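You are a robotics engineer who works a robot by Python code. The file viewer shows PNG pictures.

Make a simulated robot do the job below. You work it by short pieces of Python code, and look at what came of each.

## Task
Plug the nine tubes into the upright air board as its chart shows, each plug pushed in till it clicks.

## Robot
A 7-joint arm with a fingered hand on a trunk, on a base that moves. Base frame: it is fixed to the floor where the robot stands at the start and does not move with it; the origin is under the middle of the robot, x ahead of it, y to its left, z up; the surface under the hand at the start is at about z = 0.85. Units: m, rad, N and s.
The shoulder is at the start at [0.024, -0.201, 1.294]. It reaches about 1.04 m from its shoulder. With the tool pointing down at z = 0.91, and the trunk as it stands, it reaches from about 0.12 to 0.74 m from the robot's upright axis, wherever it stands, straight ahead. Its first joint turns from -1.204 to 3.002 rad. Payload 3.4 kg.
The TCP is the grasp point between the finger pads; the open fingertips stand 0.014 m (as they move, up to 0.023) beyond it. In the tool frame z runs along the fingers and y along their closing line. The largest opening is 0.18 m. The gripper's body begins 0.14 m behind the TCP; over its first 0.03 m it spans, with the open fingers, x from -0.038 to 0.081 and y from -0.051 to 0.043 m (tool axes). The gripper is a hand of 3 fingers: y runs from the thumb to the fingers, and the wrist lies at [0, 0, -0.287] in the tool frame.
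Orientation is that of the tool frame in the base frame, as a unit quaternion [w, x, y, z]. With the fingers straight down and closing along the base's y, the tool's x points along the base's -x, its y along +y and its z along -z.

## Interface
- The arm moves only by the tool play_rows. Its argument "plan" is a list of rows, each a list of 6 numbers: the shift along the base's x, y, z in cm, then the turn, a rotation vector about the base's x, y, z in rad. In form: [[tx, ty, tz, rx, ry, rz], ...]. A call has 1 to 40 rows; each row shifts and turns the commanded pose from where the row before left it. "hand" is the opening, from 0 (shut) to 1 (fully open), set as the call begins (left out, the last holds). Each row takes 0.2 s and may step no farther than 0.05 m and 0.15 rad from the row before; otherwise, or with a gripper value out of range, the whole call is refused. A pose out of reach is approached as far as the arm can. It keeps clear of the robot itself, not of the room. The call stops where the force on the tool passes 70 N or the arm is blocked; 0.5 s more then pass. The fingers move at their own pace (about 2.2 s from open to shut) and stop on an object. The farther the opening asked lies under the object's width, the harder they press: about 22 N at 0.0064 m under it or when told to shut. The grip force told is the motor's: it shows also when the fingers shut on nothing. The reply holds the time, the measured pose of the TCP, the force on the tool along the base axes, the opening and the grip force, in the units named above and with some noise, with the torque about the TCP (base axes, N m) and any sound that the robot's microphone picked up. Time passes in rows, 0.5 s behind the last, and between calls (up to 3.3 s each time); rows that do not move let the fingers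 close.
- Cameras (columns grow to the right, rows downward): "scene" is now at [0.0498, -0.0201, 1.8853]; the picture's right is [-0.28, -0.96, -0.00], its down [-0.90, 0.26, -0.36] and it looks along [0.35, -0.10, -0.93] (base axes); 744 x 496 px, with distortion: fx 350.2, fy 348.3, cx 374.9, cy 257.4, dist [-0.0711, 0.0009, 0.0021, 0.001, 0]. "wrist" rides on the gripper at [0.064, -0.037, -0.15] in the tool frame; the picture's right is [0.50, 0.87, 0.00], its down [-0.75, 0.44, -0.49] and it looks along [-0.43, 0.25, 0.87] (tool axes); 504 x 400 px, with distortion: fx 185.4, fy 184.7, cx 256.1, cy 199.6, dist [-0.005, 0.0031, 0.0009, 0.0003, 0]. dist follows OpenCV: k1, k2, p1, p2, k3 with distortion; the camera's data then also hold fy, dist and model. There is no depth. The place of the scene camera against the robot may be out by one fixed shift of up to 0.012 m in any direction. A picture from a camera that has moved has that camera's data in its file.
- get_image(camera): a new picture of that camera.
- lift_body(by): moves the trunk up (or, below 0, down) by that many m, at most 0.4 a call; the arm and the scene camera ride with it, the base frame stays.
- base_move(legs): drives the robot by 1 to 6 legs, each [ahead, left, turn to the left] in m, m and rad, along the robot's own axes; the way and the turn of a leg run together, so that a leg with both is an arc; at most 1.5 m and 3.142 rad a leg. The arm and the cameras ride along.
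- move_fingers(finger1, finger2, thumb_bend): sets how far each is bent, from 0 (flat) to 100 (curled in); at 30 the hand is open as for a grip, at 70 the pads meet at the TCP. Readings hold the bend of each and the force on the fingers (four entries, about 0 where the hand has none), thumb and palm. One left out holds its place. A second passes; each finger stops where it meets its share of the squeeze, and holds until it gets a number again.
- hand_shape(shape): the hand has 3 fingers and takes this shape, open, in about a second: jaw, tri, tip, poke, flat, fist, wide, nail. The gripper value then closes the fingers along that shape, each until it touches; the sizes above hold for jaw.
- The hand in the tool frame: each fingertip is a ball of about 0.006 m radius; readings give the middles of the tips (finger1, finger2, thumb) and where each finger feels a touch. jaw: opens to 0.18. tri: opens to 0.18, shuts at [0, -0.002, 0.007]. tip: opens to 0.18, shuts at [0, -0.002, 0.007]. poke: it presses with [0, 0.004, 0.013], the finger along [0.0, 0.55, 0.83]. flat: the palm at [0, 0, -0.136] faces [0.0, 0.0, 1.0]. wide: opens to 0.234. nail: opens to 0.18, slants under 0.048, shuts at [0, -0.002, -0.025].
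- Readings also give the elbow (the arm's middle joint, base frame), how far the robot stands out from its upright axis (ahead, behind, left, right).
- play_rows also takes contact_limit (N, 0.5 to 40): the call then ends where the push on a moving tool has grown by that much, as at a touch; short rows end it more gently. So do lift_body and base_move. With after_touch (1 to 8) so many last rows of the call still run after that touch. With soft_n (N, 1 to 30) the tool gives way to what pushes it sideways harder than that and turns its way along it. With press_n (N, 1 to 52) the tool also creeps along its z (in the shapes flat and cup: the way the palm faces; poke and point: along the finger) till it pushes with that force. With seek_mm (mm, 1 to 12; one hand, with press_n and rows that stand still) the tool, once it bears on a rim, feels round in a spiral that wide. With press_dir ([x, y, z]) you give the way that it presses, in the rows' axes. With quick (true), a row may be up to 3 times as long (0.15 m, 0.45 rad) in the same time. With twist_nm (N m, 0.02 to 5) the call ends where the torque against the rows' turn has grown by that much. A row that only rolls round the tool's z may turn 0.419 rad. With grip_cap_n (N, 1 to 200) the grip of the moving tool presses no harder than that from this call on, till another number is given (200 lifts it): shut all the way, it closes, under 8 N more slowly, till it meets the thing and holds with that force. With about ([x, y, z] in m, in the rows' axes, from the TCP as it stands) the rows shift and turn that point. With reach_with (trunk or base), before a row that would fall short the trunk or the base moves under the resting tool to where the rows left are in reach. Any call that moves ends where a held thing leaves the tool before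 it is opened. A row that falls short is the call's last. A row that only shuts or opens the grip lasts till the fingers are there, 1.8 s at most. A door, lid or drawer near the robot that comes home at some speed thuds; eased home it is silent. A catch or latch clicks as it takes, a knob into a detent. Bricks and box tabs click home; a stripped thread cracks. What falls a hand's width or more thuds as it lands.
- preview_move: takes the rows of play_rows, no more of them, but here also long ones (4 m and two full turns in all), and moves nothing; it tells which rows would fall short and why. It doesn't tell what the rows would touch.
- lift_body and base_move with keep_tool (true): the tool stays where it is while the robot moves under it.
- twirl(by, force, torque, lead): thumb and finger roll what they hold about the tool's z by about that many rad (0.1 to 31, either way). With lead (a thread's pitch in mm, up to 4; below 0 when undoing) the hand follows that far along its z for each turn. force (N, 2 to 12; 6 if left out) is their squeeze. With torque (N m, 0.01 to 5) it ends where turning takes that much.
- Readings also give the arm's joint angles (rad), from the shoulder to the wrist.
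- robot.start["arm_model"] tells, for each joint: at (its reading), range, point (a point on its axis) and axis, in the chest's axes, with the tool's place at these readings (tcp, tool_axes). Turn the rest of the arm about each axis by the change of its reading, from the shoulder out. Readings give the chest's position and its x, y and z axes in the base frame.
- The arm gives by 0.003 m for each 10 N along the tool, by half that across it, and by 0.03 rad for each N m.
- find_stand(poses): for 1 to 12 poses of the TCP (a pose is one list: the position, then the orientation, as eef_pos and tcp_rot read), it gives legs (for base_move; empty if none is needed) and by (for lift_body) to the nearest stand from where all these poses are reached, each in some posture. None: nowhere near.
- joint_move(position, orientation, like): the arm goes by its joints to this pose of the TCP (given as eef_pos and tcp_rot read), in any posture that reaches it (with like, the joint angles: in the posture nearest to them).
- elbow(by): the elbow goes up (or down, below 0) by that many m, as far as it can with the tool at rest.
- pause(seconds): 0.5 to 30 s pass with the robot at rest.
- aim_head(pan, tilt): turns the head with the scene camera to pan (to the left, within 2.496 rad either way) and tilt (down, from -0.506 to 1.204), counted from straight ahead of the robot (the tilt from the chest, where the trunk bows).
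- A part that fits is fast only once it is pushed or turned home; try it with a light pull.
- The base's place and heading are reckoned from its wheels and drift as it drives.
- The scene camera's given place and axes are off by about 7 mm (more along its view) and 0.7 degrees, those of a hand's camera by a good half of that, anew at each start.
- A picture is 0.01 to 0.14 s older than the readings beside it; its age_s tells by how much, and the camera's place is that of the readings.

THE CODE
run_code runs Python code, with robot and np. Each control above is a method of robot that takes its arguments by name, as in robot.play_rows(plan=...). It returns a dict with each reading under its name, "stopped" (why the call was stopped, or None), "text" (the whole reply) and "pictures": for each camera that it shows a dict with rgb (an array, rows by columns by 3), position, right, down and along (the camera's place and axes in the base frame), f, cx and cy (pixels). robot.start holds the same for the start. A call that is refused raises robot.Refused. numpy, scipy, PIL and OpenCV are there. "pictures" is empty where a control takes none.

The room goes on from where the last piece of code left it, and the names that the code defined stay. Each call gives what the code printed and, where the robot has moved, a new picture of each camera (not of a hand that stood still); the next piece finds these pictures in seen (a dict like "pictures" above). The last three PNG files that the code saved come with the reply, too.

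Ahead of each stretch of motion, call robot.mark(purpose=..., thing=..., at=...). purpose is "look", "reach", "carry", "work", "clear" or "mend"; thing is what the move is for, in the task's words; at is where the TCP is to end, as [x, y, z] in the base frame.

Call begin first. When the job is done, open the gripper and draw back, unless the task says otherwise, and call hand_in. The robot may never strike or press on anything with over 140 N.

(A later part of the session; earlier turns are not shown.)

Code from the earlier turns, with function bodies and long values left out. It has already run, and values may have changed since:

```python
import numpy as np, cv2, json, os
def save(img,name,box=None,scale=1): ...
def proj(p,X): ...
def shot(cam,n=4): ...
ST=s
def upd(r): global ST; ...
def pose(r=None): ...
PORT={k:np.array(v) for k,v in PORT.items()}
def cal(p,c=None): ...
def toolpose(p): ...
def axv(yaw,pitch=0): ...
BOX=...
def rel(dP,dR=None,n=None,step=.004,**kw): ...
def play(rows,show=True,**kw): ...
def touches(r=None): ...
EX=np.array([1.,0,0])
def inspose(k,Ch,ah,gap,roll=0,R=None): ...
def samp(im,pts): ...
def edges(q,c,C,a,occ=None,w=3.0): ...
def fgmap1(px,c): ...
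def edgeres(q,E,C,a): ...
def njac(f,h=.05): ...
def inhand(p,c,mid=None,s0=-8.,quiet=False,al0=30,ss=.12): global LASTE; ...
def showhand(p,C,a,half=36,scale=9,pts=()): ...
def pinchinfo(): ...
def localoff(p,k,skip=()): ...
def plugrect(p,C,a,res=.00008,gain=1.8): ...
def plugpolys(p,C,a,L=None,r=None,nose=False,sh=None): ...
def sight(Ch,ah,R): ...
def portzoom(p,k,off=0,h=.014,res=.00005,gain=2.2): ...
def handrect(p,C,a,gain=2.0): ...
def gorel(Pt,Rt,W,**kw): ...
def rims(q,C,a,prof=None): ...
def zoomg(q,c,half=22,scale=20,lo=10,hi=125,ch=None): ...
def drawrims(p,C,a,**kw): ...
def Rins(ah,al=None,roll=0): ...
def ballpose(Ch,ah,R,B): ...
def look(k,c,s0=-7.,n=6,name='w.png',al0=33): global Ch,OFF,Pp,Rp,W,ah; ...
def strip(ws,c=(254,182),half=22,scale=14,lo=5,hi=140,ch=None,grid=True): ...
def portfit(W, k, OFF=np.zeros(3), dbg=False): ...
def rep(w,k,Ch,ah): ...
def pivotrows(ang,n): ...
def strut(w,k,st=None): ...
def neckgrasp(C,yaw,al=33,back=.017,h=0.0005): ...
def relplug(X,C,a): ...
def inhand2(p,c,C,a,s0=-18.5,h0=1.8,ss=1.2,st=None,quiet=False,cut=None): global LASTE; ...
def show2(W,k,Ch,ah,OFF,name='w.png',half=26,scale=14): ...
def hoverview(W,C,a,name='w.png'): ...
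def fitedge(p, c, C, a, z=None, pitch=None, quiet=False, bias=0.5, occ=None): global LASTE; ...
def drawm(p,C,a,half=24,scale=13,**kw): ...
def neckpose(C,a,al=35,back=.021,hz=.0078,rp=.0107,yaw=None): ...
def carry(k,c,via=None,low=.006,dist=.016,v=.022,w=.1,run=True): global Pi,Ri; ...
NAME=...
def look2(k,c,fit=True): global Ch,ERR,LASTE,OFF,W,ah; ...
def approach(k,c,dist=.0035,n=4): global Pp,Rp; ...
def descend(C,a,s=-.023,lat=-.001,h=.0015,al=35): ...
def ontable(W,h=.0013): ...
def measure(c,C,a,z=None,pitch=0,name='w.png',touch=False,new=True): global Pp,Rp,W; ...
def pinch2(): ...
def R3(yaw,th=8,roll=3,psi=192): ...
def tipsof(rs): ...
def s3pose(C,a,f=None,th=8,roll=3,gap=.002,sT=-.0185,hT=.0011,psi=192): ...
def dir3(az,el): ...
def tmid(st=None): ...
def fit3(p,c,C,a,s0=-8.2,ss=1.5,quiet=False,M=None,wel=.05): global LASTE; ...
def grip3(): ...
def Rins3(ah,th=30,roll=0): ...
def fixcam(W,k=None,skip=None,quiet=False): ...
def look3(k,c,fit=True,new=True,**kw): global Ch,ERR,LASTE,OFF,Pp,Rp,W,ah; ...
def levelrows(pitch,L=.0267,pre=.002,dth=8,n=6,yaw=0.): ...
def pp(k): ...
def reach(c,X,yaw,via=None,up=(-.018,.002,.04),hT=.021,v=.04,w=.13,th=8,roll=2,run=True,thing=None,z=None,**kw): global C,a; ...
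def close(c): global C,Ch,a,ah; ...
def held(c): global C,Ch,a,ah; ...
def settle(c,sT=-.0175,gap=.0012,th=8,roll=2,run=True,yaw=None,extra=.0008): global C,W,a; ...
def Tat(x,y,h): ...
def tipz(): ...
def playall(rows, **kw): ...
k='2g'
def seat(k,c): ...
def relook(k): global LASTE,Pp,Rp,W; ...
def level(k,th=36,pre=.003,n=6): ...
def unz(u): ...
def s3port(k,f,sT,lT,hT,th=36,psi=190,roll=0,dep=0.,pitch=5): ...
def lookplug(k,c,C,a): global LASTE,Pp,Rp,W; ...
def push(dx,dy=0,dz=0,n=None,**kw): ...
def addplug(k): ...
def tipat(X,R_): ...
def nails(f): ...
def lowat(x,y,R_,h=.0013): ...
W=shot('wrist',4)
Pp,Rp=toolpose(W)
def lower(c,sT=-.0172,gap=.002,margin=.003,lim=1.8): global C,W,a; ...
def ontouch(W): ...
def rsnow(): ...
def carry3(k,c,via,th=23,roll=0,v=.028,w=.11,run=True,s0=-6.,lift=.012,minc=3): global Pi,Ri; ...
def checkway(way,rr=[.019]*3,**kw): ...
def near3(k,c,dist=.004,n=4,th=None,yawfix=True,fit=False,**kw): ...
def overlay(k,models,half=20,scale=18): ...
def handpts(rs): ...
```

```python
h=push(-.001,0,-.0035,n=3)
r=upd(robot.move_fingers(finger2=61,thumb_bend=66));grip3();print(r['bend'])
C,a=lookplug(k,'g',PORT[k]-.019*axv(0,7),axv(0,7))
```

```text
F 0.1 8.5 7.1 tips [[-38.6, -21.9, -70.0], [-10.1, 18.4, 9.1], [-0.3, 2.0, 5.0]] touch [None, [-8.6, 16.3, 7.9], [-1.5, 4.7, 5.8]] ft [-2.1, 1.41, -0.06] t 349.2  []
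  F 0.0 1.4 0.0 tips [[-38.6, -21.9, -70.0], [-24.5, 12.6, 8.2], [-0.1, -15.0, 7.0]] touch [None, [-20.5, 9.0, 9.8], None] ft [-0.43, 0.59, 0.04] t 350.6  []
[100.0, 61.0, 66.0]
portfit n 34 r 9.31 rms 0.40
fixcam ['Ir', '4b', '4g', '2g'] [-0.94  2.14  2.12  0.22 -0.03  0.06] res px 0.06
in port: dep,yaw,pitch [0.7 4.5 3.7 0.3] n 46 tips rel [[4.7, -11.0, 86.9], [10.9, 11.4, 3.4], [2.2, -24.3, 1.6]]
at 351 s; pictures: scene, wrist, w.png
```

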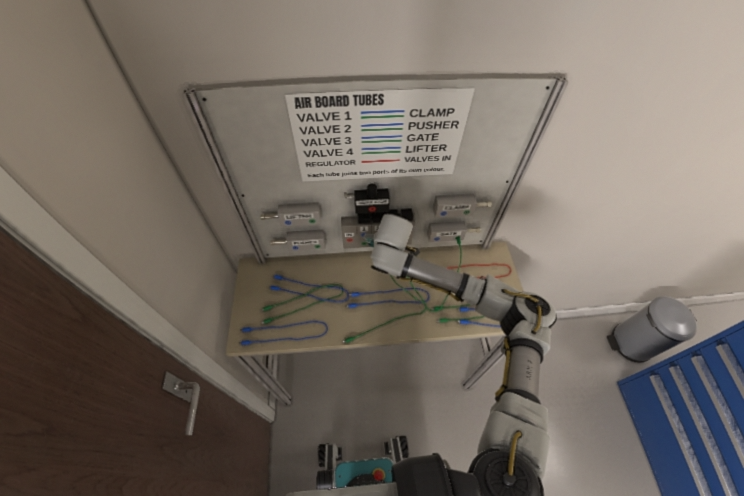

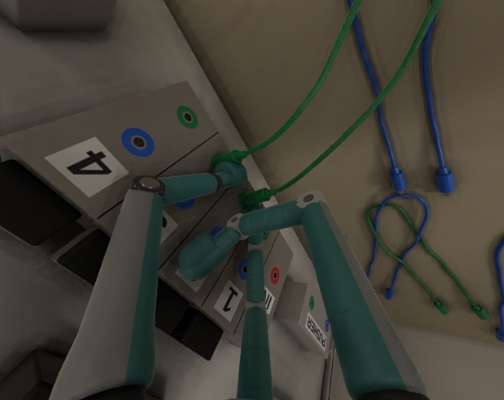

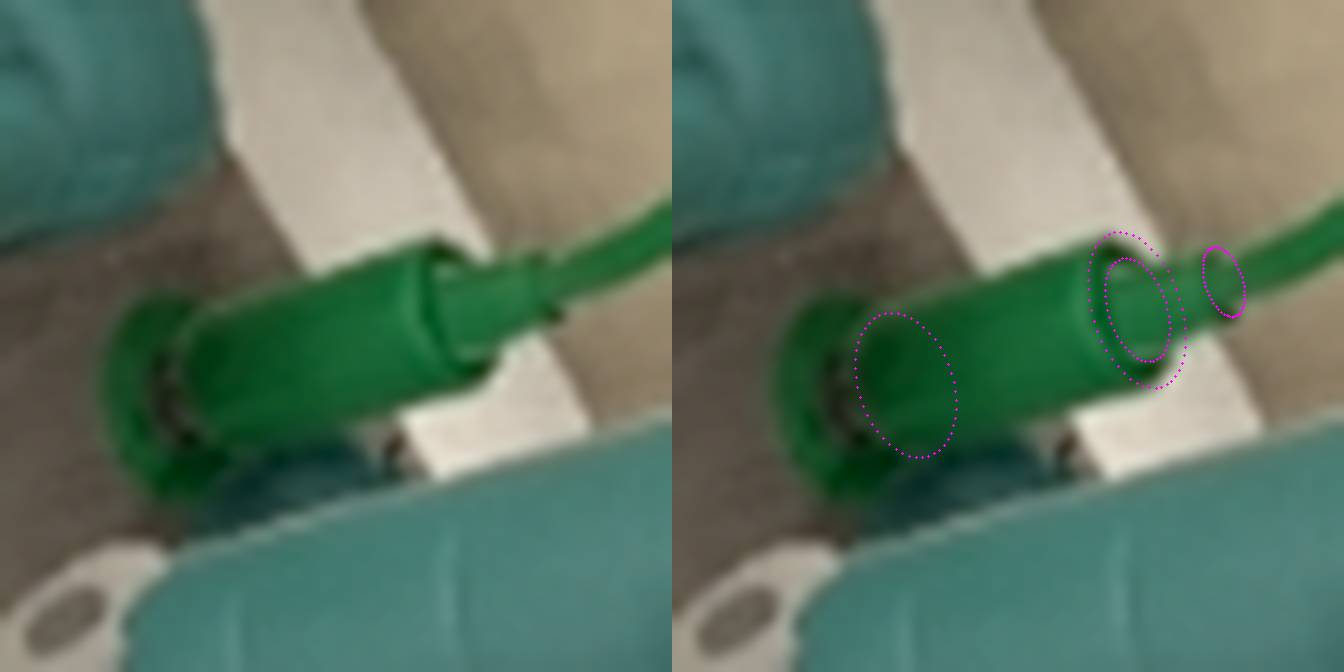

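```python
MIDN=np.array([-.0039,-.00225,.007])
aa=axv(3.5,3.5);Cc=PORT[k]+[.0007,0,0]-.019*aa
dP=Cc-.0173*aa-(Pp+Rp@MIDN);print(dP*1e3)
play(rel(dP*[.25,.8,.3],n=2)+rel(dP*[.75,.2,.7],n=3),show=False);grip3()
C,a=lookplug(k,'g',C,a);print(relplug(Pp+Rp@MIDN,C,a))
```

```text
[-18.0549  10.5472  -1.2826]
  F 0.0 0.0 0.0 tips [[-38.6, -21.9, -70.0], [-23.0, 12.9, 7.3], [-0.1, -15.0, 7.0]] touch [None, None, None] ft [0.6, -1.0, 0.2] t 352.1  []
portfit n 37 r 9.28 rms 0.23
fixcam ['4b', '4g', '2g'] [-0.24  1.07  0.1   0.27 -0.02 -0.  ] res px 0.04
in port: dep,yaw,pitch [0.7 4.5 3.6 0.5] n 30 tips rel [[-12.8, 1.0, 87.2], [-7.9, 23.0, 4.0], [-15.0, -12.3, 1.9]]
[-17.2   0.8   0.6]
at 352 s; pictures: scene, wrist, w.png
```

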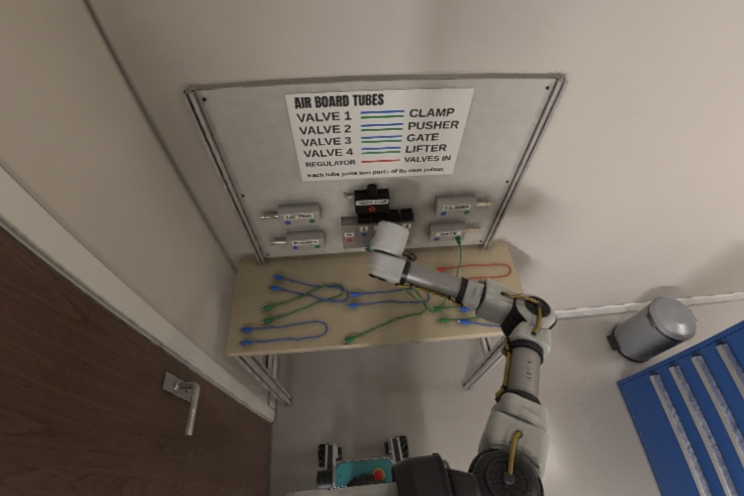

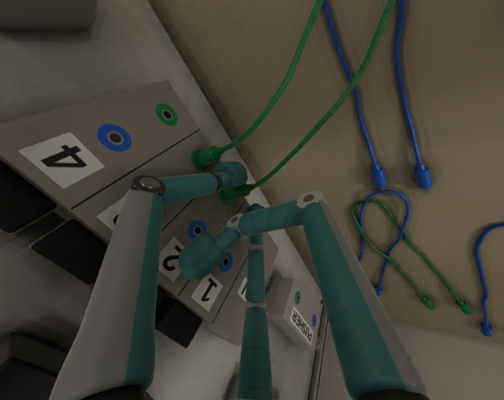

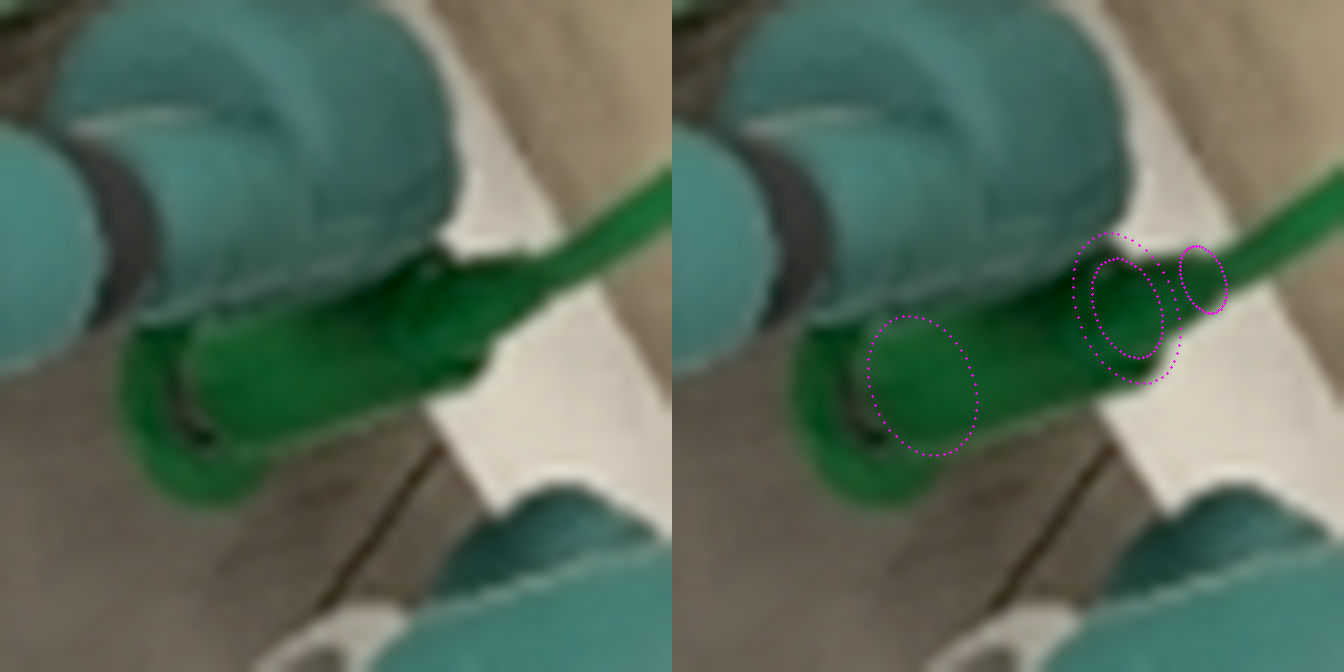

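```python
robot.mark(purpose='work',thing='plug into port '+NAME[k],at=(pose()[0]+[.012,0,.002]).round(3).tolist())
r=upd(robot.move_fingers(finger2=69.7,thumb_bend=69.6));grip3()
C,a=lookplug(k,'g',C,a);t=touches();print([None if x is None else relplug(Pp+x@Rp.T,C,a).tolist() for x in t])
```

```text
F 0.0 2.2 2.0 tips [[-38.6, -21.9, -70.0], [-7.4, 5.2, 8.2], [-0.1, -8.5, 8.4]] touch [None, [-5.8, -0.1, 8.5], [-2.8, -5.2, 9.4]] ft [0.3, 0.08, 0.28] t 353.4  []
portfit n 27 r 9.32 rms 0.25
fixcam ['4b', '4g', '2g'] [ 0.22  1.07 -0.18  0.24 -0.01 -0.03] res px 0.05
in port: dep,yaw,pitch [0.1 9.5 4.9 0.1] n 6 tips rel [[-10.0, 4.2, 87.1], [-15.7, 11.9, -0.9], [-17.2, -3.6, -0.7]]
[None, [-15.2, 6.4, -0.6], [-15.6, 0.5, -1.4]]
at 353 s; pictures: scene, wrist, w.png
```

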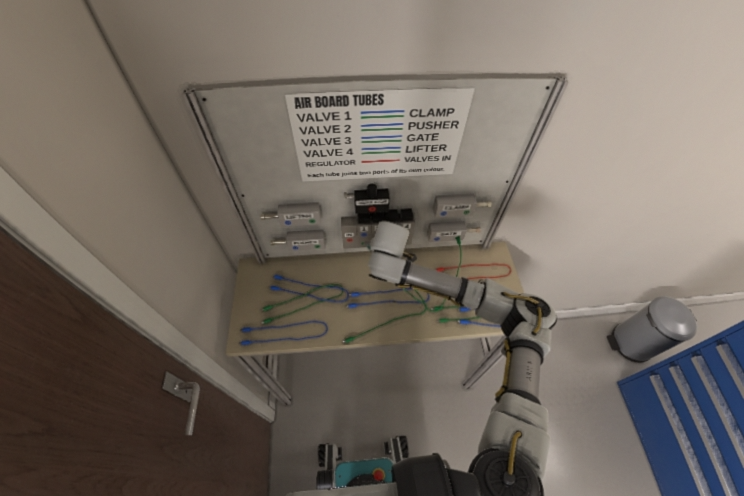

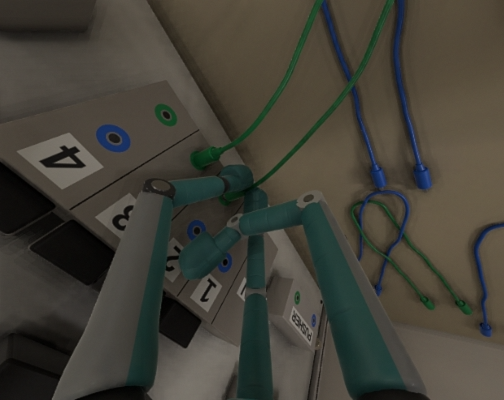

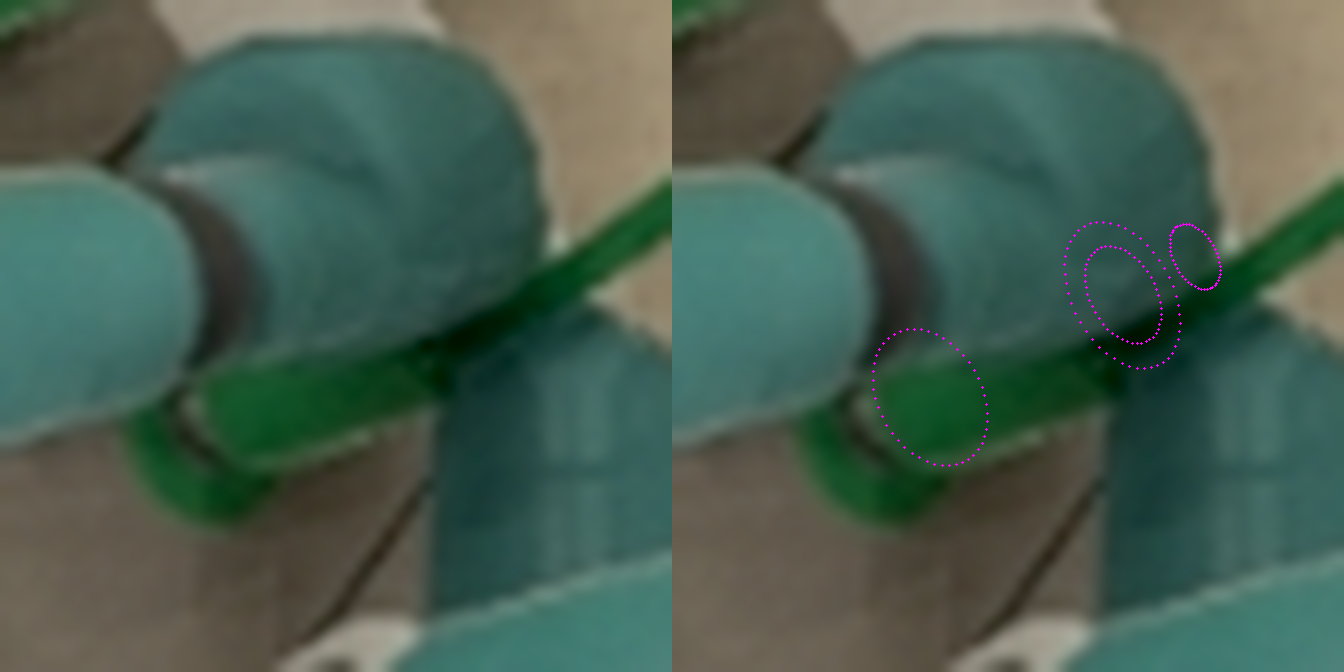

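```python
import inspect
print(ST['text'][:1500])
v=relook(k)
S=shot('scene',4);save(S['rgb'],'s.png');save(cv2.resize(W['rgb'],None,fx=2,fy=2,interpolation=cv2.INTER_CUBIC),'wf.png')
print(list(BOX.keys()))
```

```text
t: 353.4
eef_pos: [0.5468, 0.0159, 0.9775]
tcp_rot: [0.234, -0.267, 0.933, -0.059]
ft_force: [1.4, -0.3, 1.0]
mean force: [0.3, 0.08, 0.28]
moment: [0.02, 0.0, -0.03]
finger_gap: 0.0725
grip_force: 2.2
shape: fingers
bend: [100.0, 69.0, 69.0]
finger forces: [0.0, 2.2, 0.1, 0.0, 2.0, 0.0]
fingertips: [[-0.0386, -0.0219, -0.07], [-0.0074, 0.0052, 0.0082], [-0.0001, -0.0085, 0.0084]]
touch: [-, [-0.0058, -0.0001, 0.0085], [-0.0028, -0.0052, 0.0094]]
joint angles: [1.239, 0.606, -1.367, 1.815, 0.848, -1.438, -0.942]
elbow: [0.1889, -0.2736, 1.1854]
trunk travel left (down, up): [-0.402, 0.141]
robot x, y, heading: [-0.1543, 0.1208, 0.002]
stands out: [0.718, 0.277, 0.264, 0.472]
chest position: [-0.1458, 0.1171, 1.2947]
chest axes: [[0.9998, 0.0015, -0.0177], [-0.0014, 1.0, 0.0035], [0.0177, -0.0035, 0.9998]]
head pan, tilt: [-0.099, 0.979]
  port - pinch [34.2  2.3  3.9] tilt 27.9
['board', 'valves', 'sol', 'reg', 'L', 'P', 'C', 'G', 'wall', 'pGg', 'tGg', 'p3g', 't3g']
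at 353 s; pictures: w.png, s.png, wf.png
```

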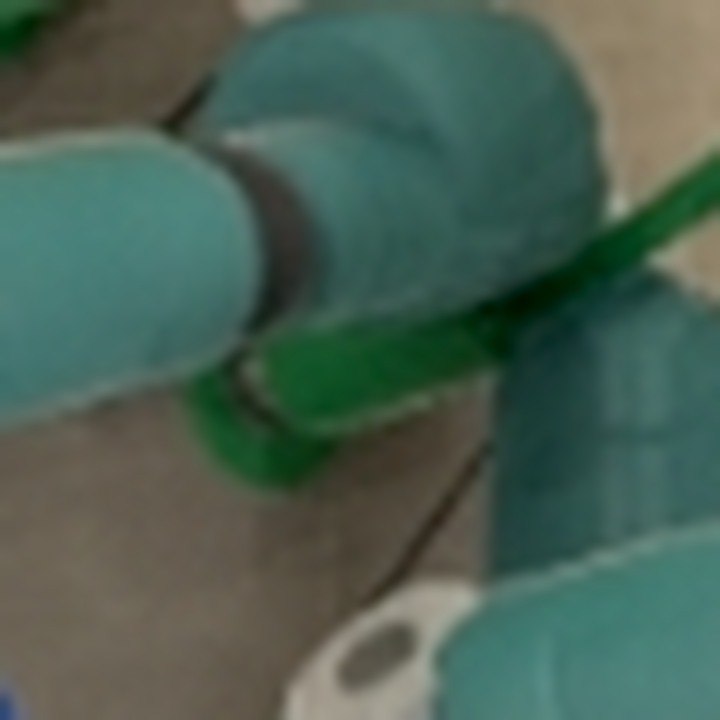

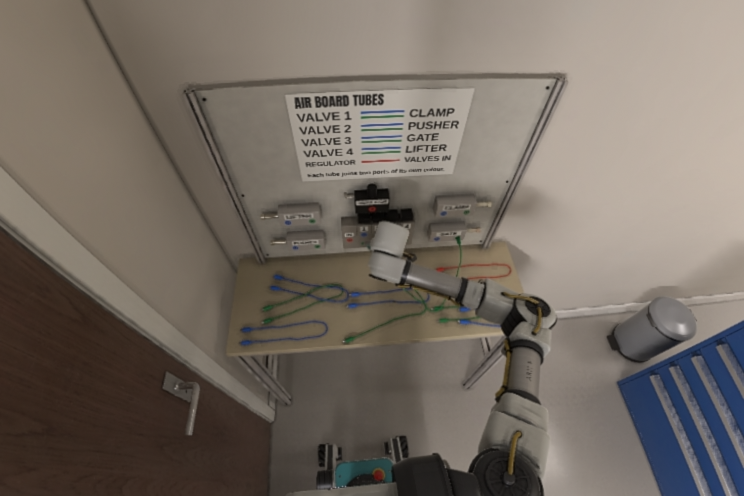

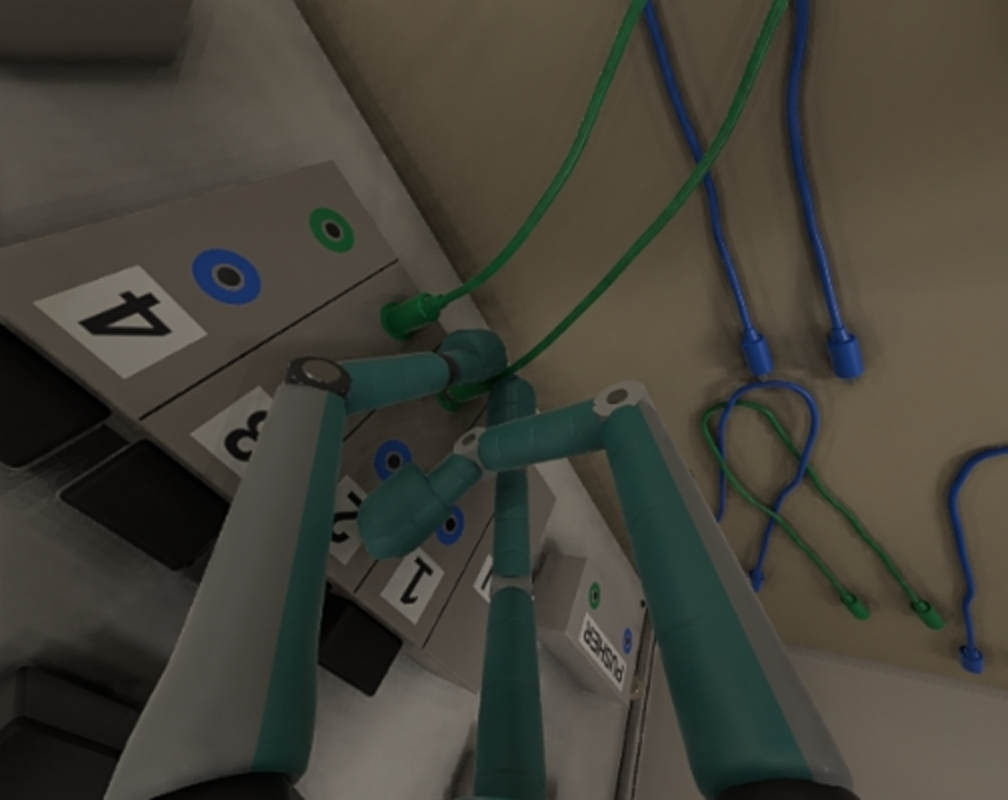

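```python
robot.mark(purpose='work',thing='plug into port '+NAME[k],at=(pose()[0]+[.008,.002,.004]).round(3).tolist())
upd(robot.move_fingers(finger2=70.2,thumb_bend=70.2));grip3()
h=push(.0022,.0023,.0039,n=4)
v=relook(k)
```

```text
F 0.1 6.0 5.9 tips [[-38.6, -21.9, -70.0], [-6.4, 6.3, 8.4], [0.8, -6.3, 9.3]] touch [None, [-5.0, 1.8, 10.2], [-1.8, -3.2, 9.7]] ft [1.85, 0.07, 0.82] t 354.4  []
  F 0.1 6.6 7.0 tips [[-38.6, -21.9, -70.0], [-6.4, 6.3, 8.4], [0.8, -6.3, 9.3]] touch [None, [-5.1, 3.4, 9.5], [-2.1, -3.1, 10.1]] ft [-4.0, -0.53, -0.58] t 355.7  []
  port - pinch [35.4 -1.5  2.9] tilt 27.8
at 356 s; pictures: scene, wrist, w.png
```

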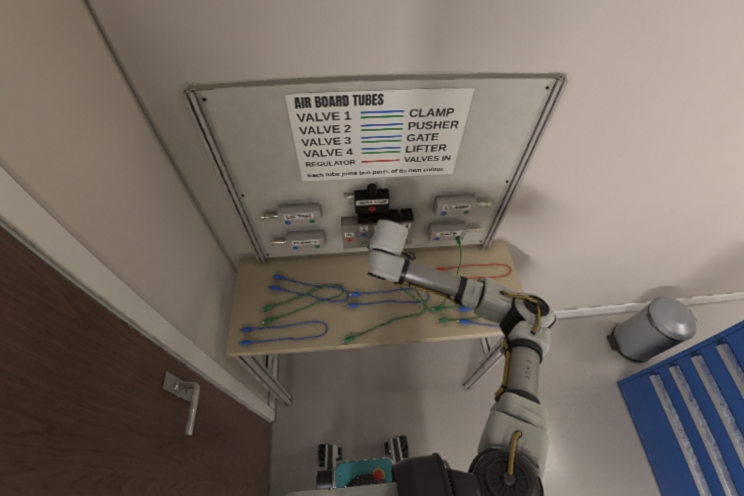

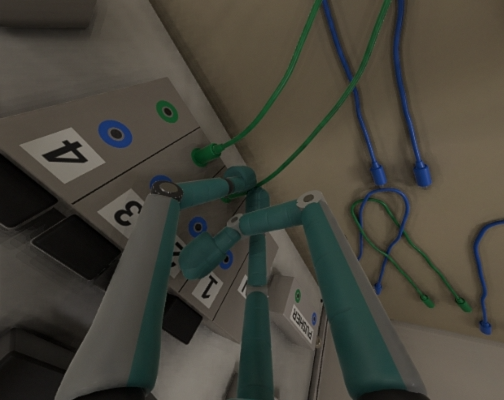

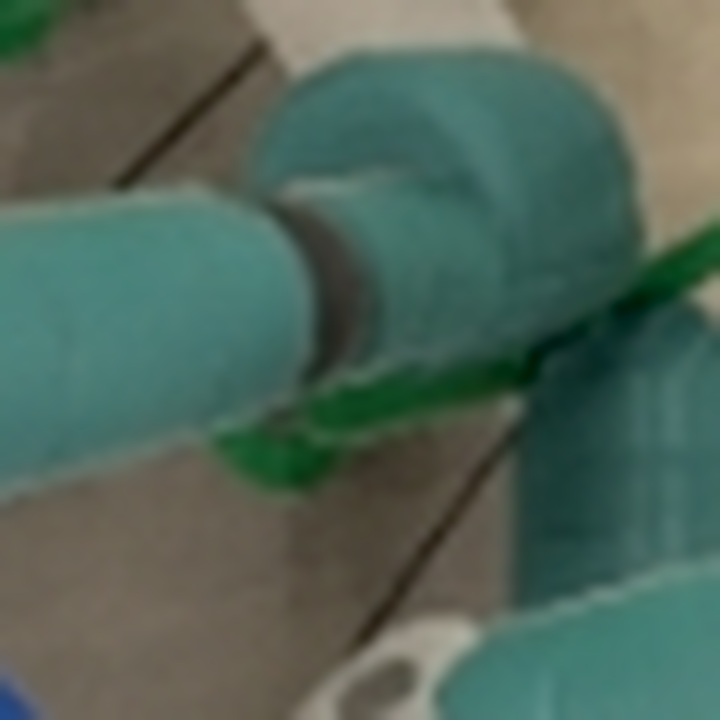

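```python
print(pose()[0]);f=np.array(ST['fingertips'])
for i in range(3):
    W=fixcam(shot('wrist',6),k);Pp,Rp=toolpose(W);print(Pp.round(4),((PORT[k]-(Pp+Rp@((f[1]+f[2])/2)))*1e3).round(1),((PORT[k]-(Pp+Rp@tmid()))*1e3).round(1))
overlay(k,[(.0005,0,0),(.0005,-2.4,4.7)],half=22,scale=14)
```

```text
[0.5475 0.0187 0.9789]
portfit n 21 r 9.31 rms 0.39
fixcam ['2b', '4b', '4g', '2g'] [ 0.05  0.83  0.53  0.09 -0.17 -0.01] res px 0.09
[0.548  0.0203 0.9794] [36.2 -0.9  2.4] [35.2 -1.5  3. ]
portfit n 19 r 9.30 rms 0.22
fixcam ['2b', '4b', '4g', '2g'] [-0.04  0.77  0.66  0.1  -0.14  0.02] res px 0.08
[0.5478 0.0203 0.9795] [36.3 -0.9  2.3] [35.4 -1.5  2.9]
portfit n 20 r 9.31 rms 0.29
fixcam ['2b', '4b', '4g', '2g'] [ 0.1   0.88  0.46  0.08 -0.18 -0.03] res px 0.12
[0.5481 0.0203 0.9794] [36.  -0.9  2.5] [35.1 -1.5  3. ]
at 356 s; pictures: w.png
```

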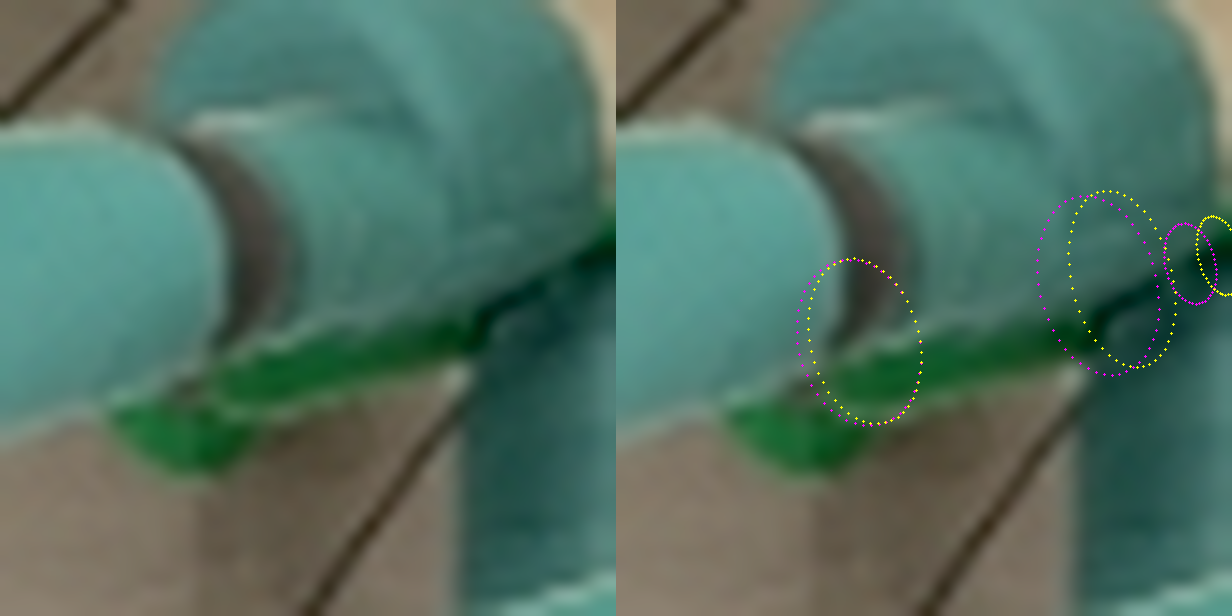

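```python
h=push(.0025,-.001,.003,n=3);print(pose()[0])
v=relook(k)
```

```text
F 0.1 6.3 4.9 tips [[-38.6, -21.9, -70.0], [-5.4, 3.1, 5.4], [-0.2, -11.0, 6.6]] touch [None, [-6.8, -0.5, 11.4], [-1.4, -8.4, 7.6]] ft [-5.44, 0.02, -0.51] t 357.3  []
[0.5507 0.0194 0.9825]
  port - pinch [31.   2.6 -2.3] tilt 27.6
at 357 s; pictures: scene, wrist, w.png
```

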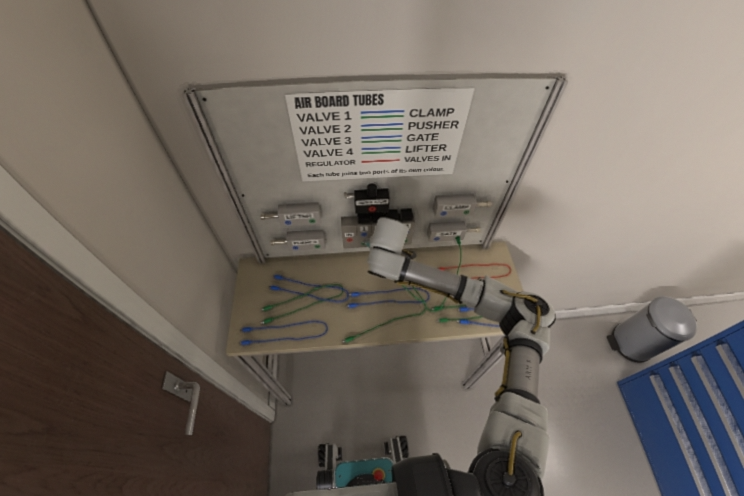

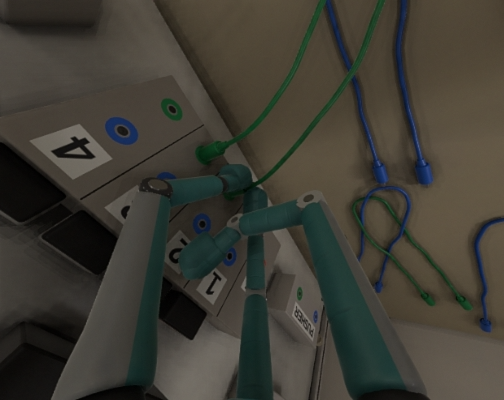

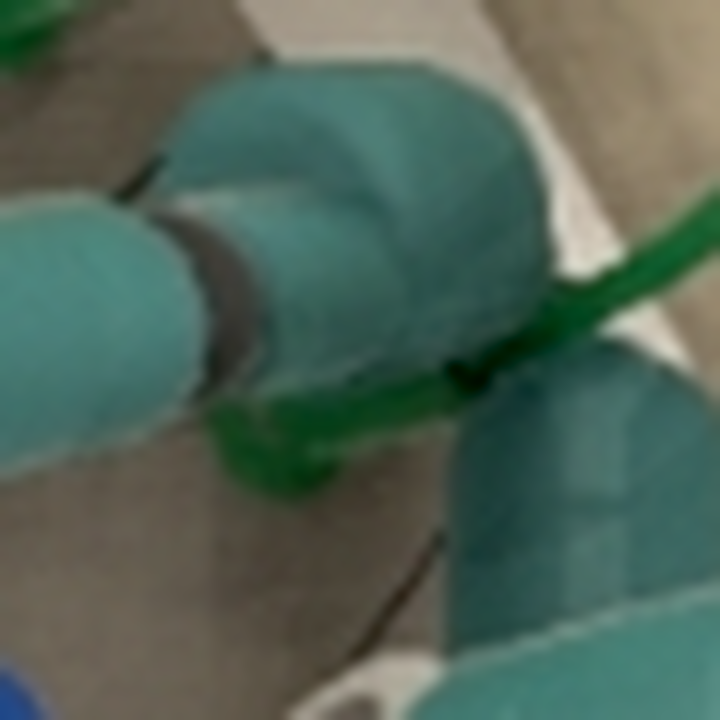

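```python
print(ST['bend']);f=np.array(ST['fingertips'])
W=fixcam(shot('wrist',8),k);Pp,Rp=toolpose(W);print(Pp.round(4),((PORT[k]-(Pp+f[1:]@Rp.T))*1e3).round(1))
q=cal(W);im,fz=zoomg(q,proj(q,PORT[k]-.022*EX),26,12,5,120);im2=im.copy()
for (dep,yw,pt),col in zip([(.0005,0,0),(.004,0,0)],((255,0,255),(255,255,0))):
    aa=axv(yw,pt);Cc=PORT[k]+[dep,0,0]-.019*aa
    for rg in rims(q,Cc,aa,[(12.,6.2),(-11.5,6.2),(-19.5,2.7)]):
        for p_ in fz(rg): cv2.circle(im2,(int(round(p_[0])),int(round(p_[1]))),1,col,-1)
for i in (1,2):
    p_=fz(proj(q,Pp+Rp@f[i]));cv2.circle(im2,(int(p_[0]),int(p_[1])),int(12*6*q['f']/170),(255,255,255),1)
save(np.hstack([im,im2]),'w.png')
```

```text
[100.0, 70.0, 67.0]
portfit n 26 r 9.30 rms 0.33
fixcam ['2b', '4b', '4g', '2g'] [-0.47  1.99  0.98 -0.02 -0.06  0.14] res px 0.17
[0.5499 0.0199 0.9832] [[35.4 -4.4 -4.7]
 [32.1 10.3 -4.8]]
at 357 s; pictures: w.png
```

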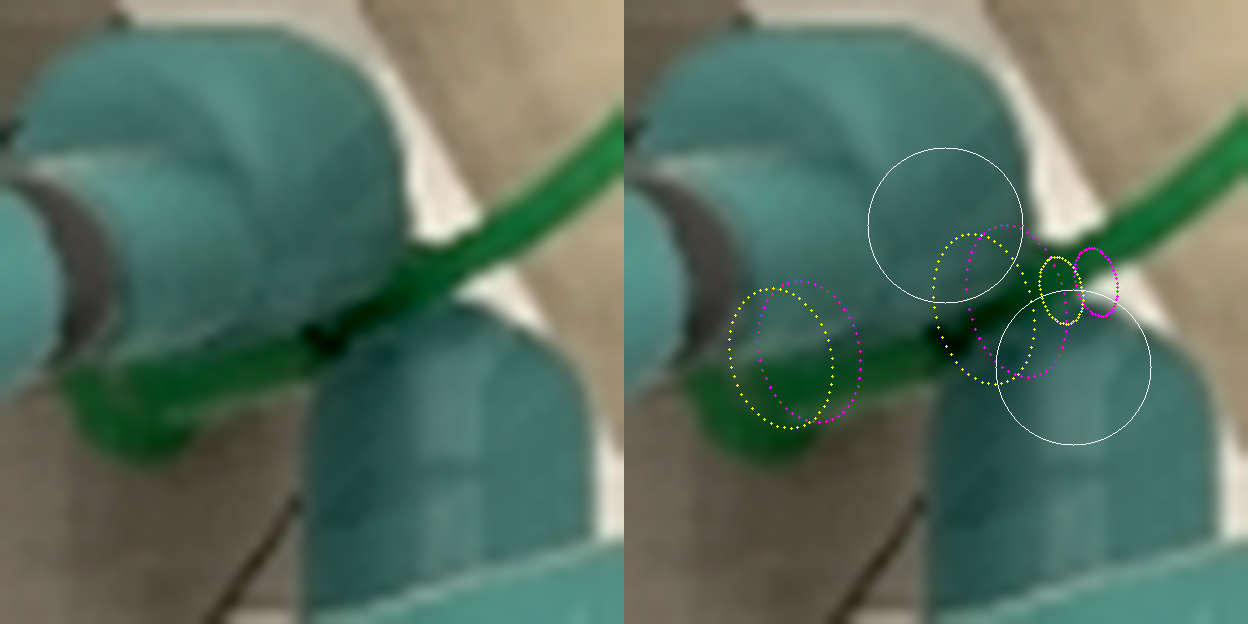

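```python
h=push(.004,.001,-.0015,n=3);print(pose()[0],h)
v=relook(k)
```

```text
F 0.0 5.9 8.2 tips [[-38.6, -21.9, -70.0], [-5.3, 6.6, 7.6], [-0.3, -7.9, 6.4]] touch [None, [-5.6, 2.7, 12.7], [-4.2, -8.0, 11.9]] ft [-7.41, -1.69, 0.33] t 358.6  []
[0.5514 0.0186 0.9809] False
  port - pinch [26.8 -0.1  1. ] tilt 27.8
at 359 s; pictures: scene, wrist, w.png
```

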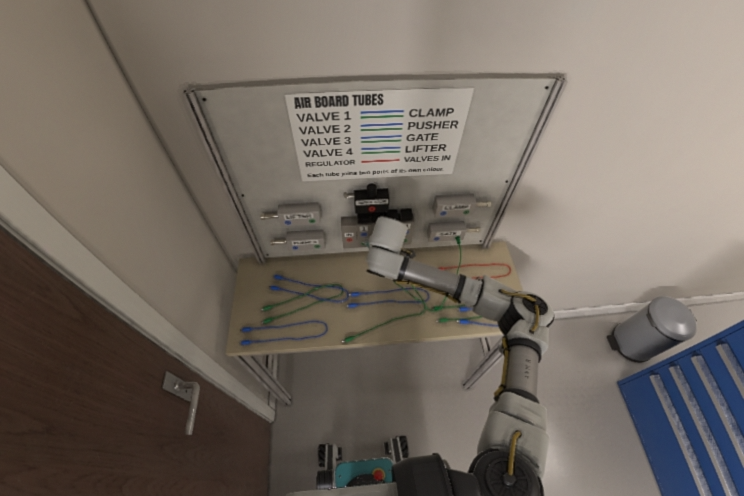

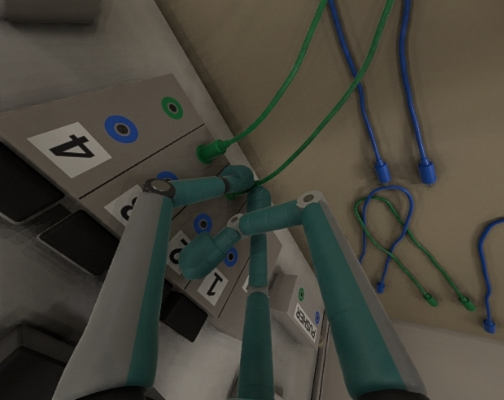

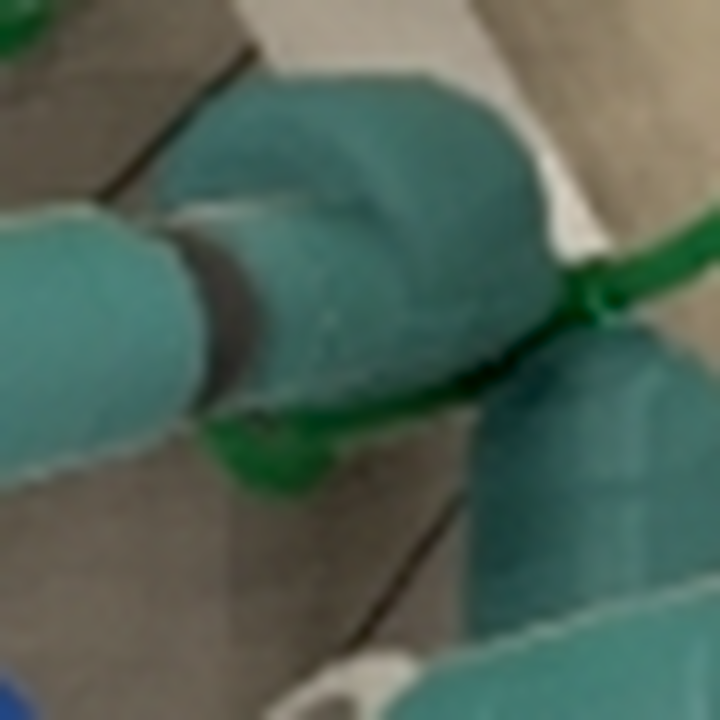

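```python
def ov2(k,models,half=26,scale=12,back=.022,new=True):
    global W,Pp,Rp
    f=np.array(ST['fingertips'])
    if new: W=fixcam(shot('wrist',8),k,quiet=True)
    Pp,Rp=toolpose(W);print('tool',Pp.round(4),'port-tips',((PORT[k]-(Pp+f[1:]@Rp.T))*1e3).round(1).tolist())
    q=cal(W);im,fz=zoomg(q,proj(q,PORT[k]-back*EX),half,scale,5,120);im2=im.copy()
    for (dep,yw,pt),col in zip(models,((255,0,255),(255,255,0),(0,255,255))):
        aa=axv(yw,pt);Cc=PORT[k]+[dep,0,0]-.019*aa
        for rg in rims(q,Cc,aa,[(12.,6.2),(-11.5,6.2),(-19.5,2.7)]):
            for p_ in fz(rg): cv2.circle(im2,(int(round(p_[0])),int(round(p_[1]))),1,col,-1)
    for i in (1,2):
        p_=fz(proj(q,Pp+Rp@f[i]));cv2.circle(im2,(int(p_[0]),int(p_[1])),int(scale*6*q['f']/170),(255,255,255),1)
    save(np.hstack([im,im2]),'w.png')
print(ST['bend'],ST['moment'])
ov2(k,[(.003,0,0),(.003,0,6)])
```

```text
[100.0, 69.0, 69.0] [0.04, 0.07, -0.08]
tool [0.5527 0.0206 0.9825] port-tips [[33.2, -8.1, -1.2], [30.7, 6.9, -3.6]]
at 359 s; pictures: w.png
```

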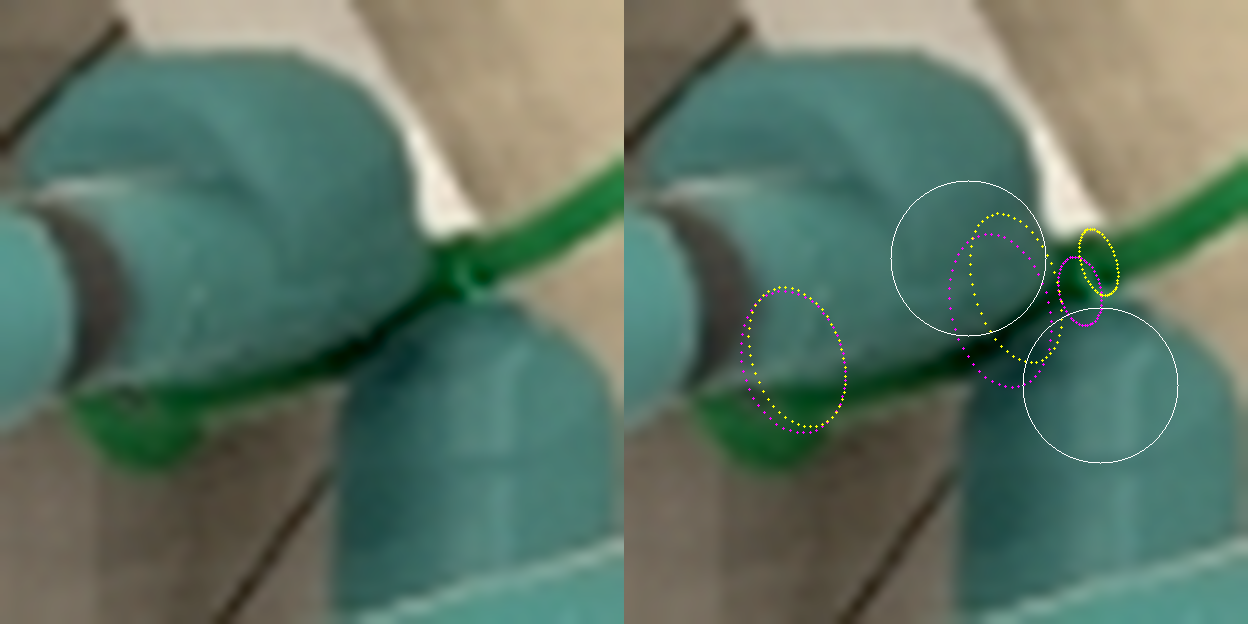

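```python
h=push(.0045,-.0015,0,n=3);print(pose()[0],h)
ov2(k,[(.003,0,0),(.007,0,0)])
```

```text
F 0.0 8.1 10.4 tips [[-38.6, -21.9, -70.0], [-4.2, 5.9, 8.9], [-0.3, -7.9, 6.4]] touch [None, [-5.1, 2.8, 12.8], [-3.4, -8.1, 10.5]] ft [-10.86, -0.71, 0.15] t 359.9  []
[0.5569 0.0178 0.9813] False
tool [0.5562 0.0198 0.9824] port-tips [[29.7, -6.2, 0.4], [27.3, 7.7, -3.5]]
at 360 s; pictures: scene, wrist, w.png
```

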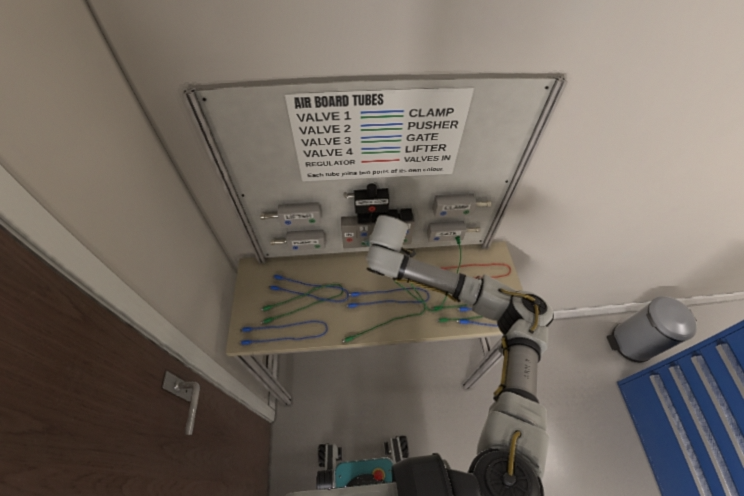

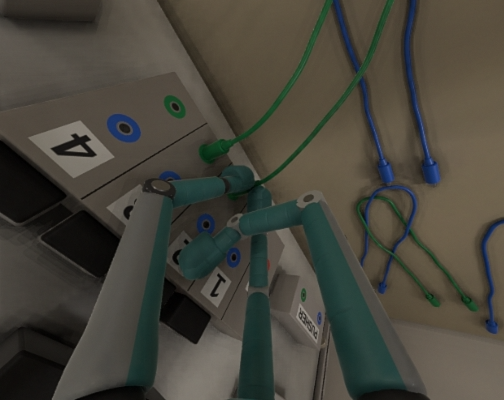

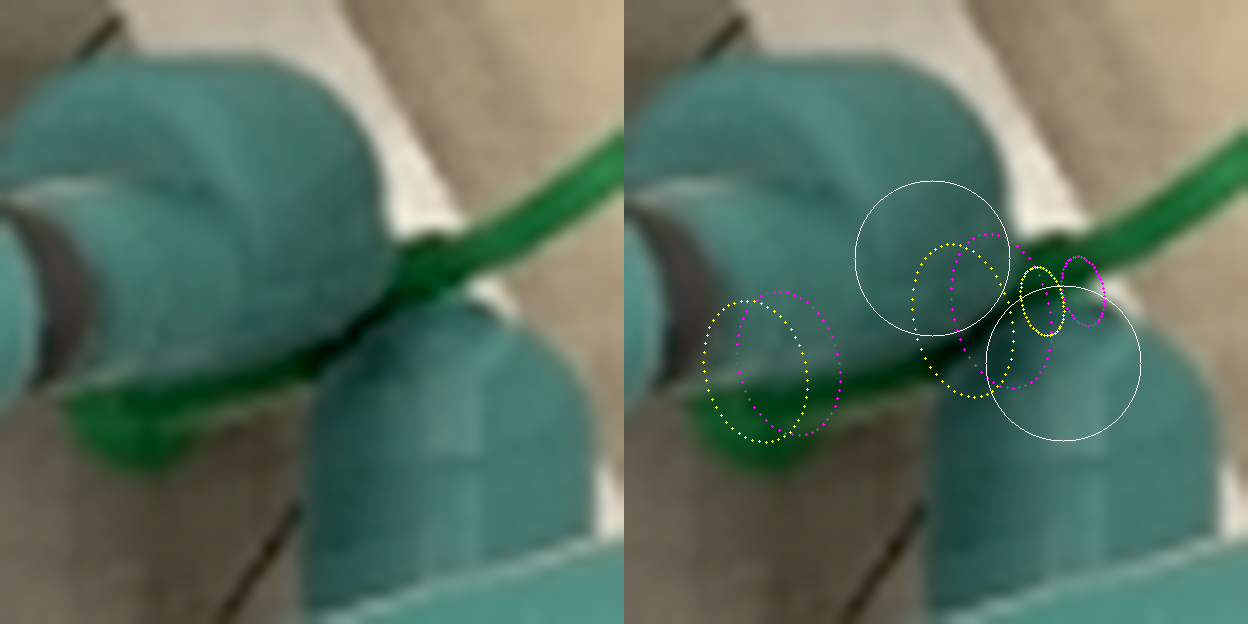

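```python
h=push(.0035,-.0003,0,n=2);print(pose()[0],h)
ov2(k,[(.007,0,0),(.009,0,0)])
```

```text
['heard: snap']
  F 0.0 9.4 12.4 tips [[-38.6, -21.9, -70.0], [-4.2, 5.9, 8.9], [-0.3, -7.9, 6.4]] touch [None, [-4.0, 3.9, 12.6], [-3.1, -7.2, 10.7]] ft [-13.35, -1.23, 1.16] t 360.8  ['heard: snap']
[0.5584 0.0167 0.9825] True
tool [0.5581 0.0195 0.9823] port-tips [[27.8, -5.9, 0.4], [25.4, 7.9, -3.5]]
at 361 s; pictures: scene, wrist, w.png
```

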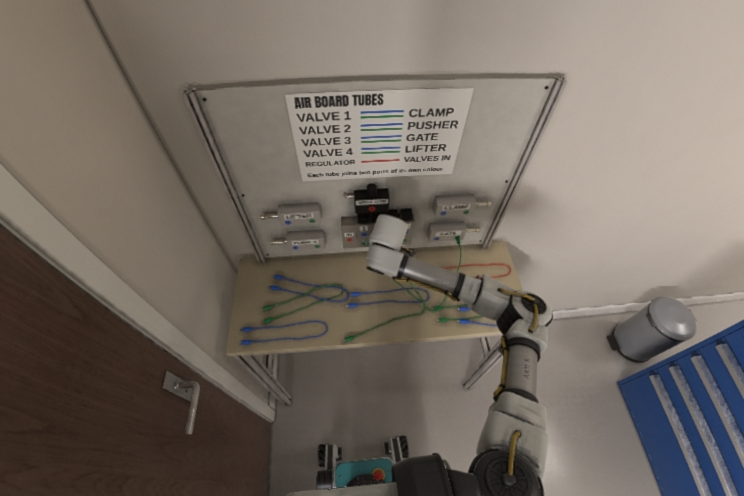

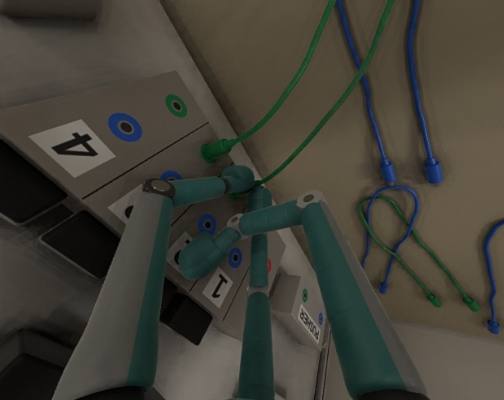

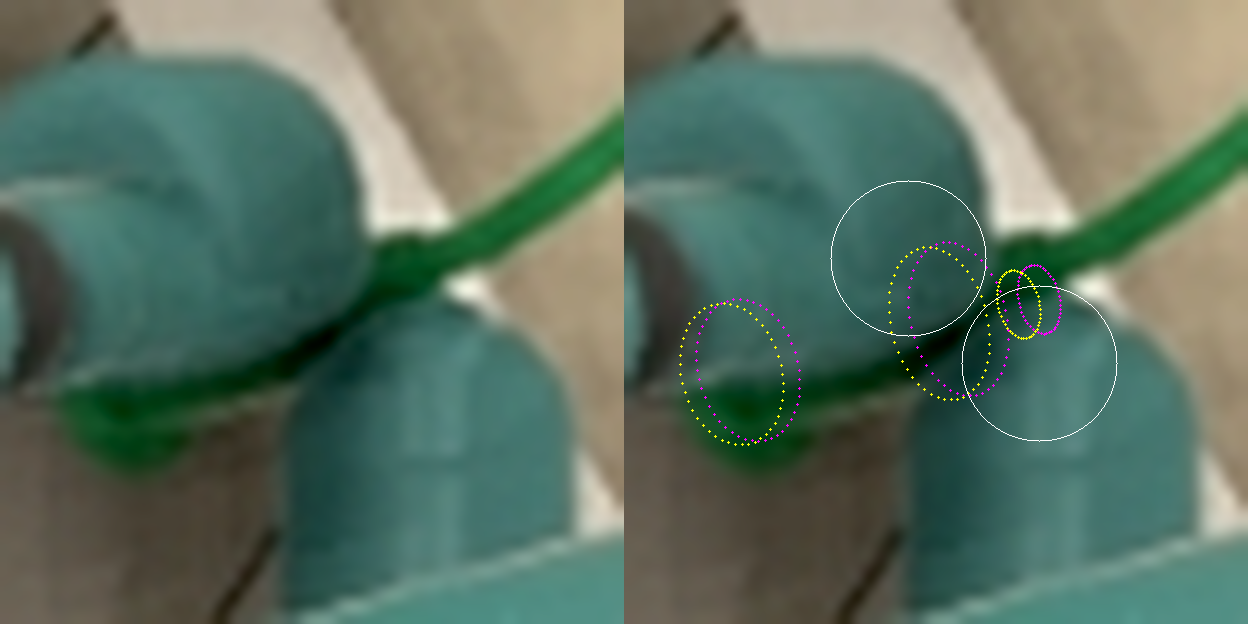

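```python
robot.mark(purpose='work',thing='light pull on the plug in '+NAME[k],at=(pose()[0]+[-.003,0,0]).round(3).tolist())
h=push(-.0095,0,0,n=3);print(pose()[0],h)
ov2(k,[(.007,0,0),(.009,0,0)])
```

```text
F 0.1 4.9 4.3 tips [[-38.6, -21.9, -70.0], [-5.5, 3.5, 6.9], [0.9, -8.5, 8.7]] touch [None, [-7.3, 0.7, 12.7], [-3.4, -7.2, 13.8]] ft [-1.11, 0.54, 0.05] t 362.4  []
[0.5539 0.018  0.9823] False
tool [0.5541 0.0194 0.9826] port-tips [[30.6, -4.4, -2.7], [28.9, 9.2, -1.4]]
at 362 s; pictures: scene, wrist, w.png
```

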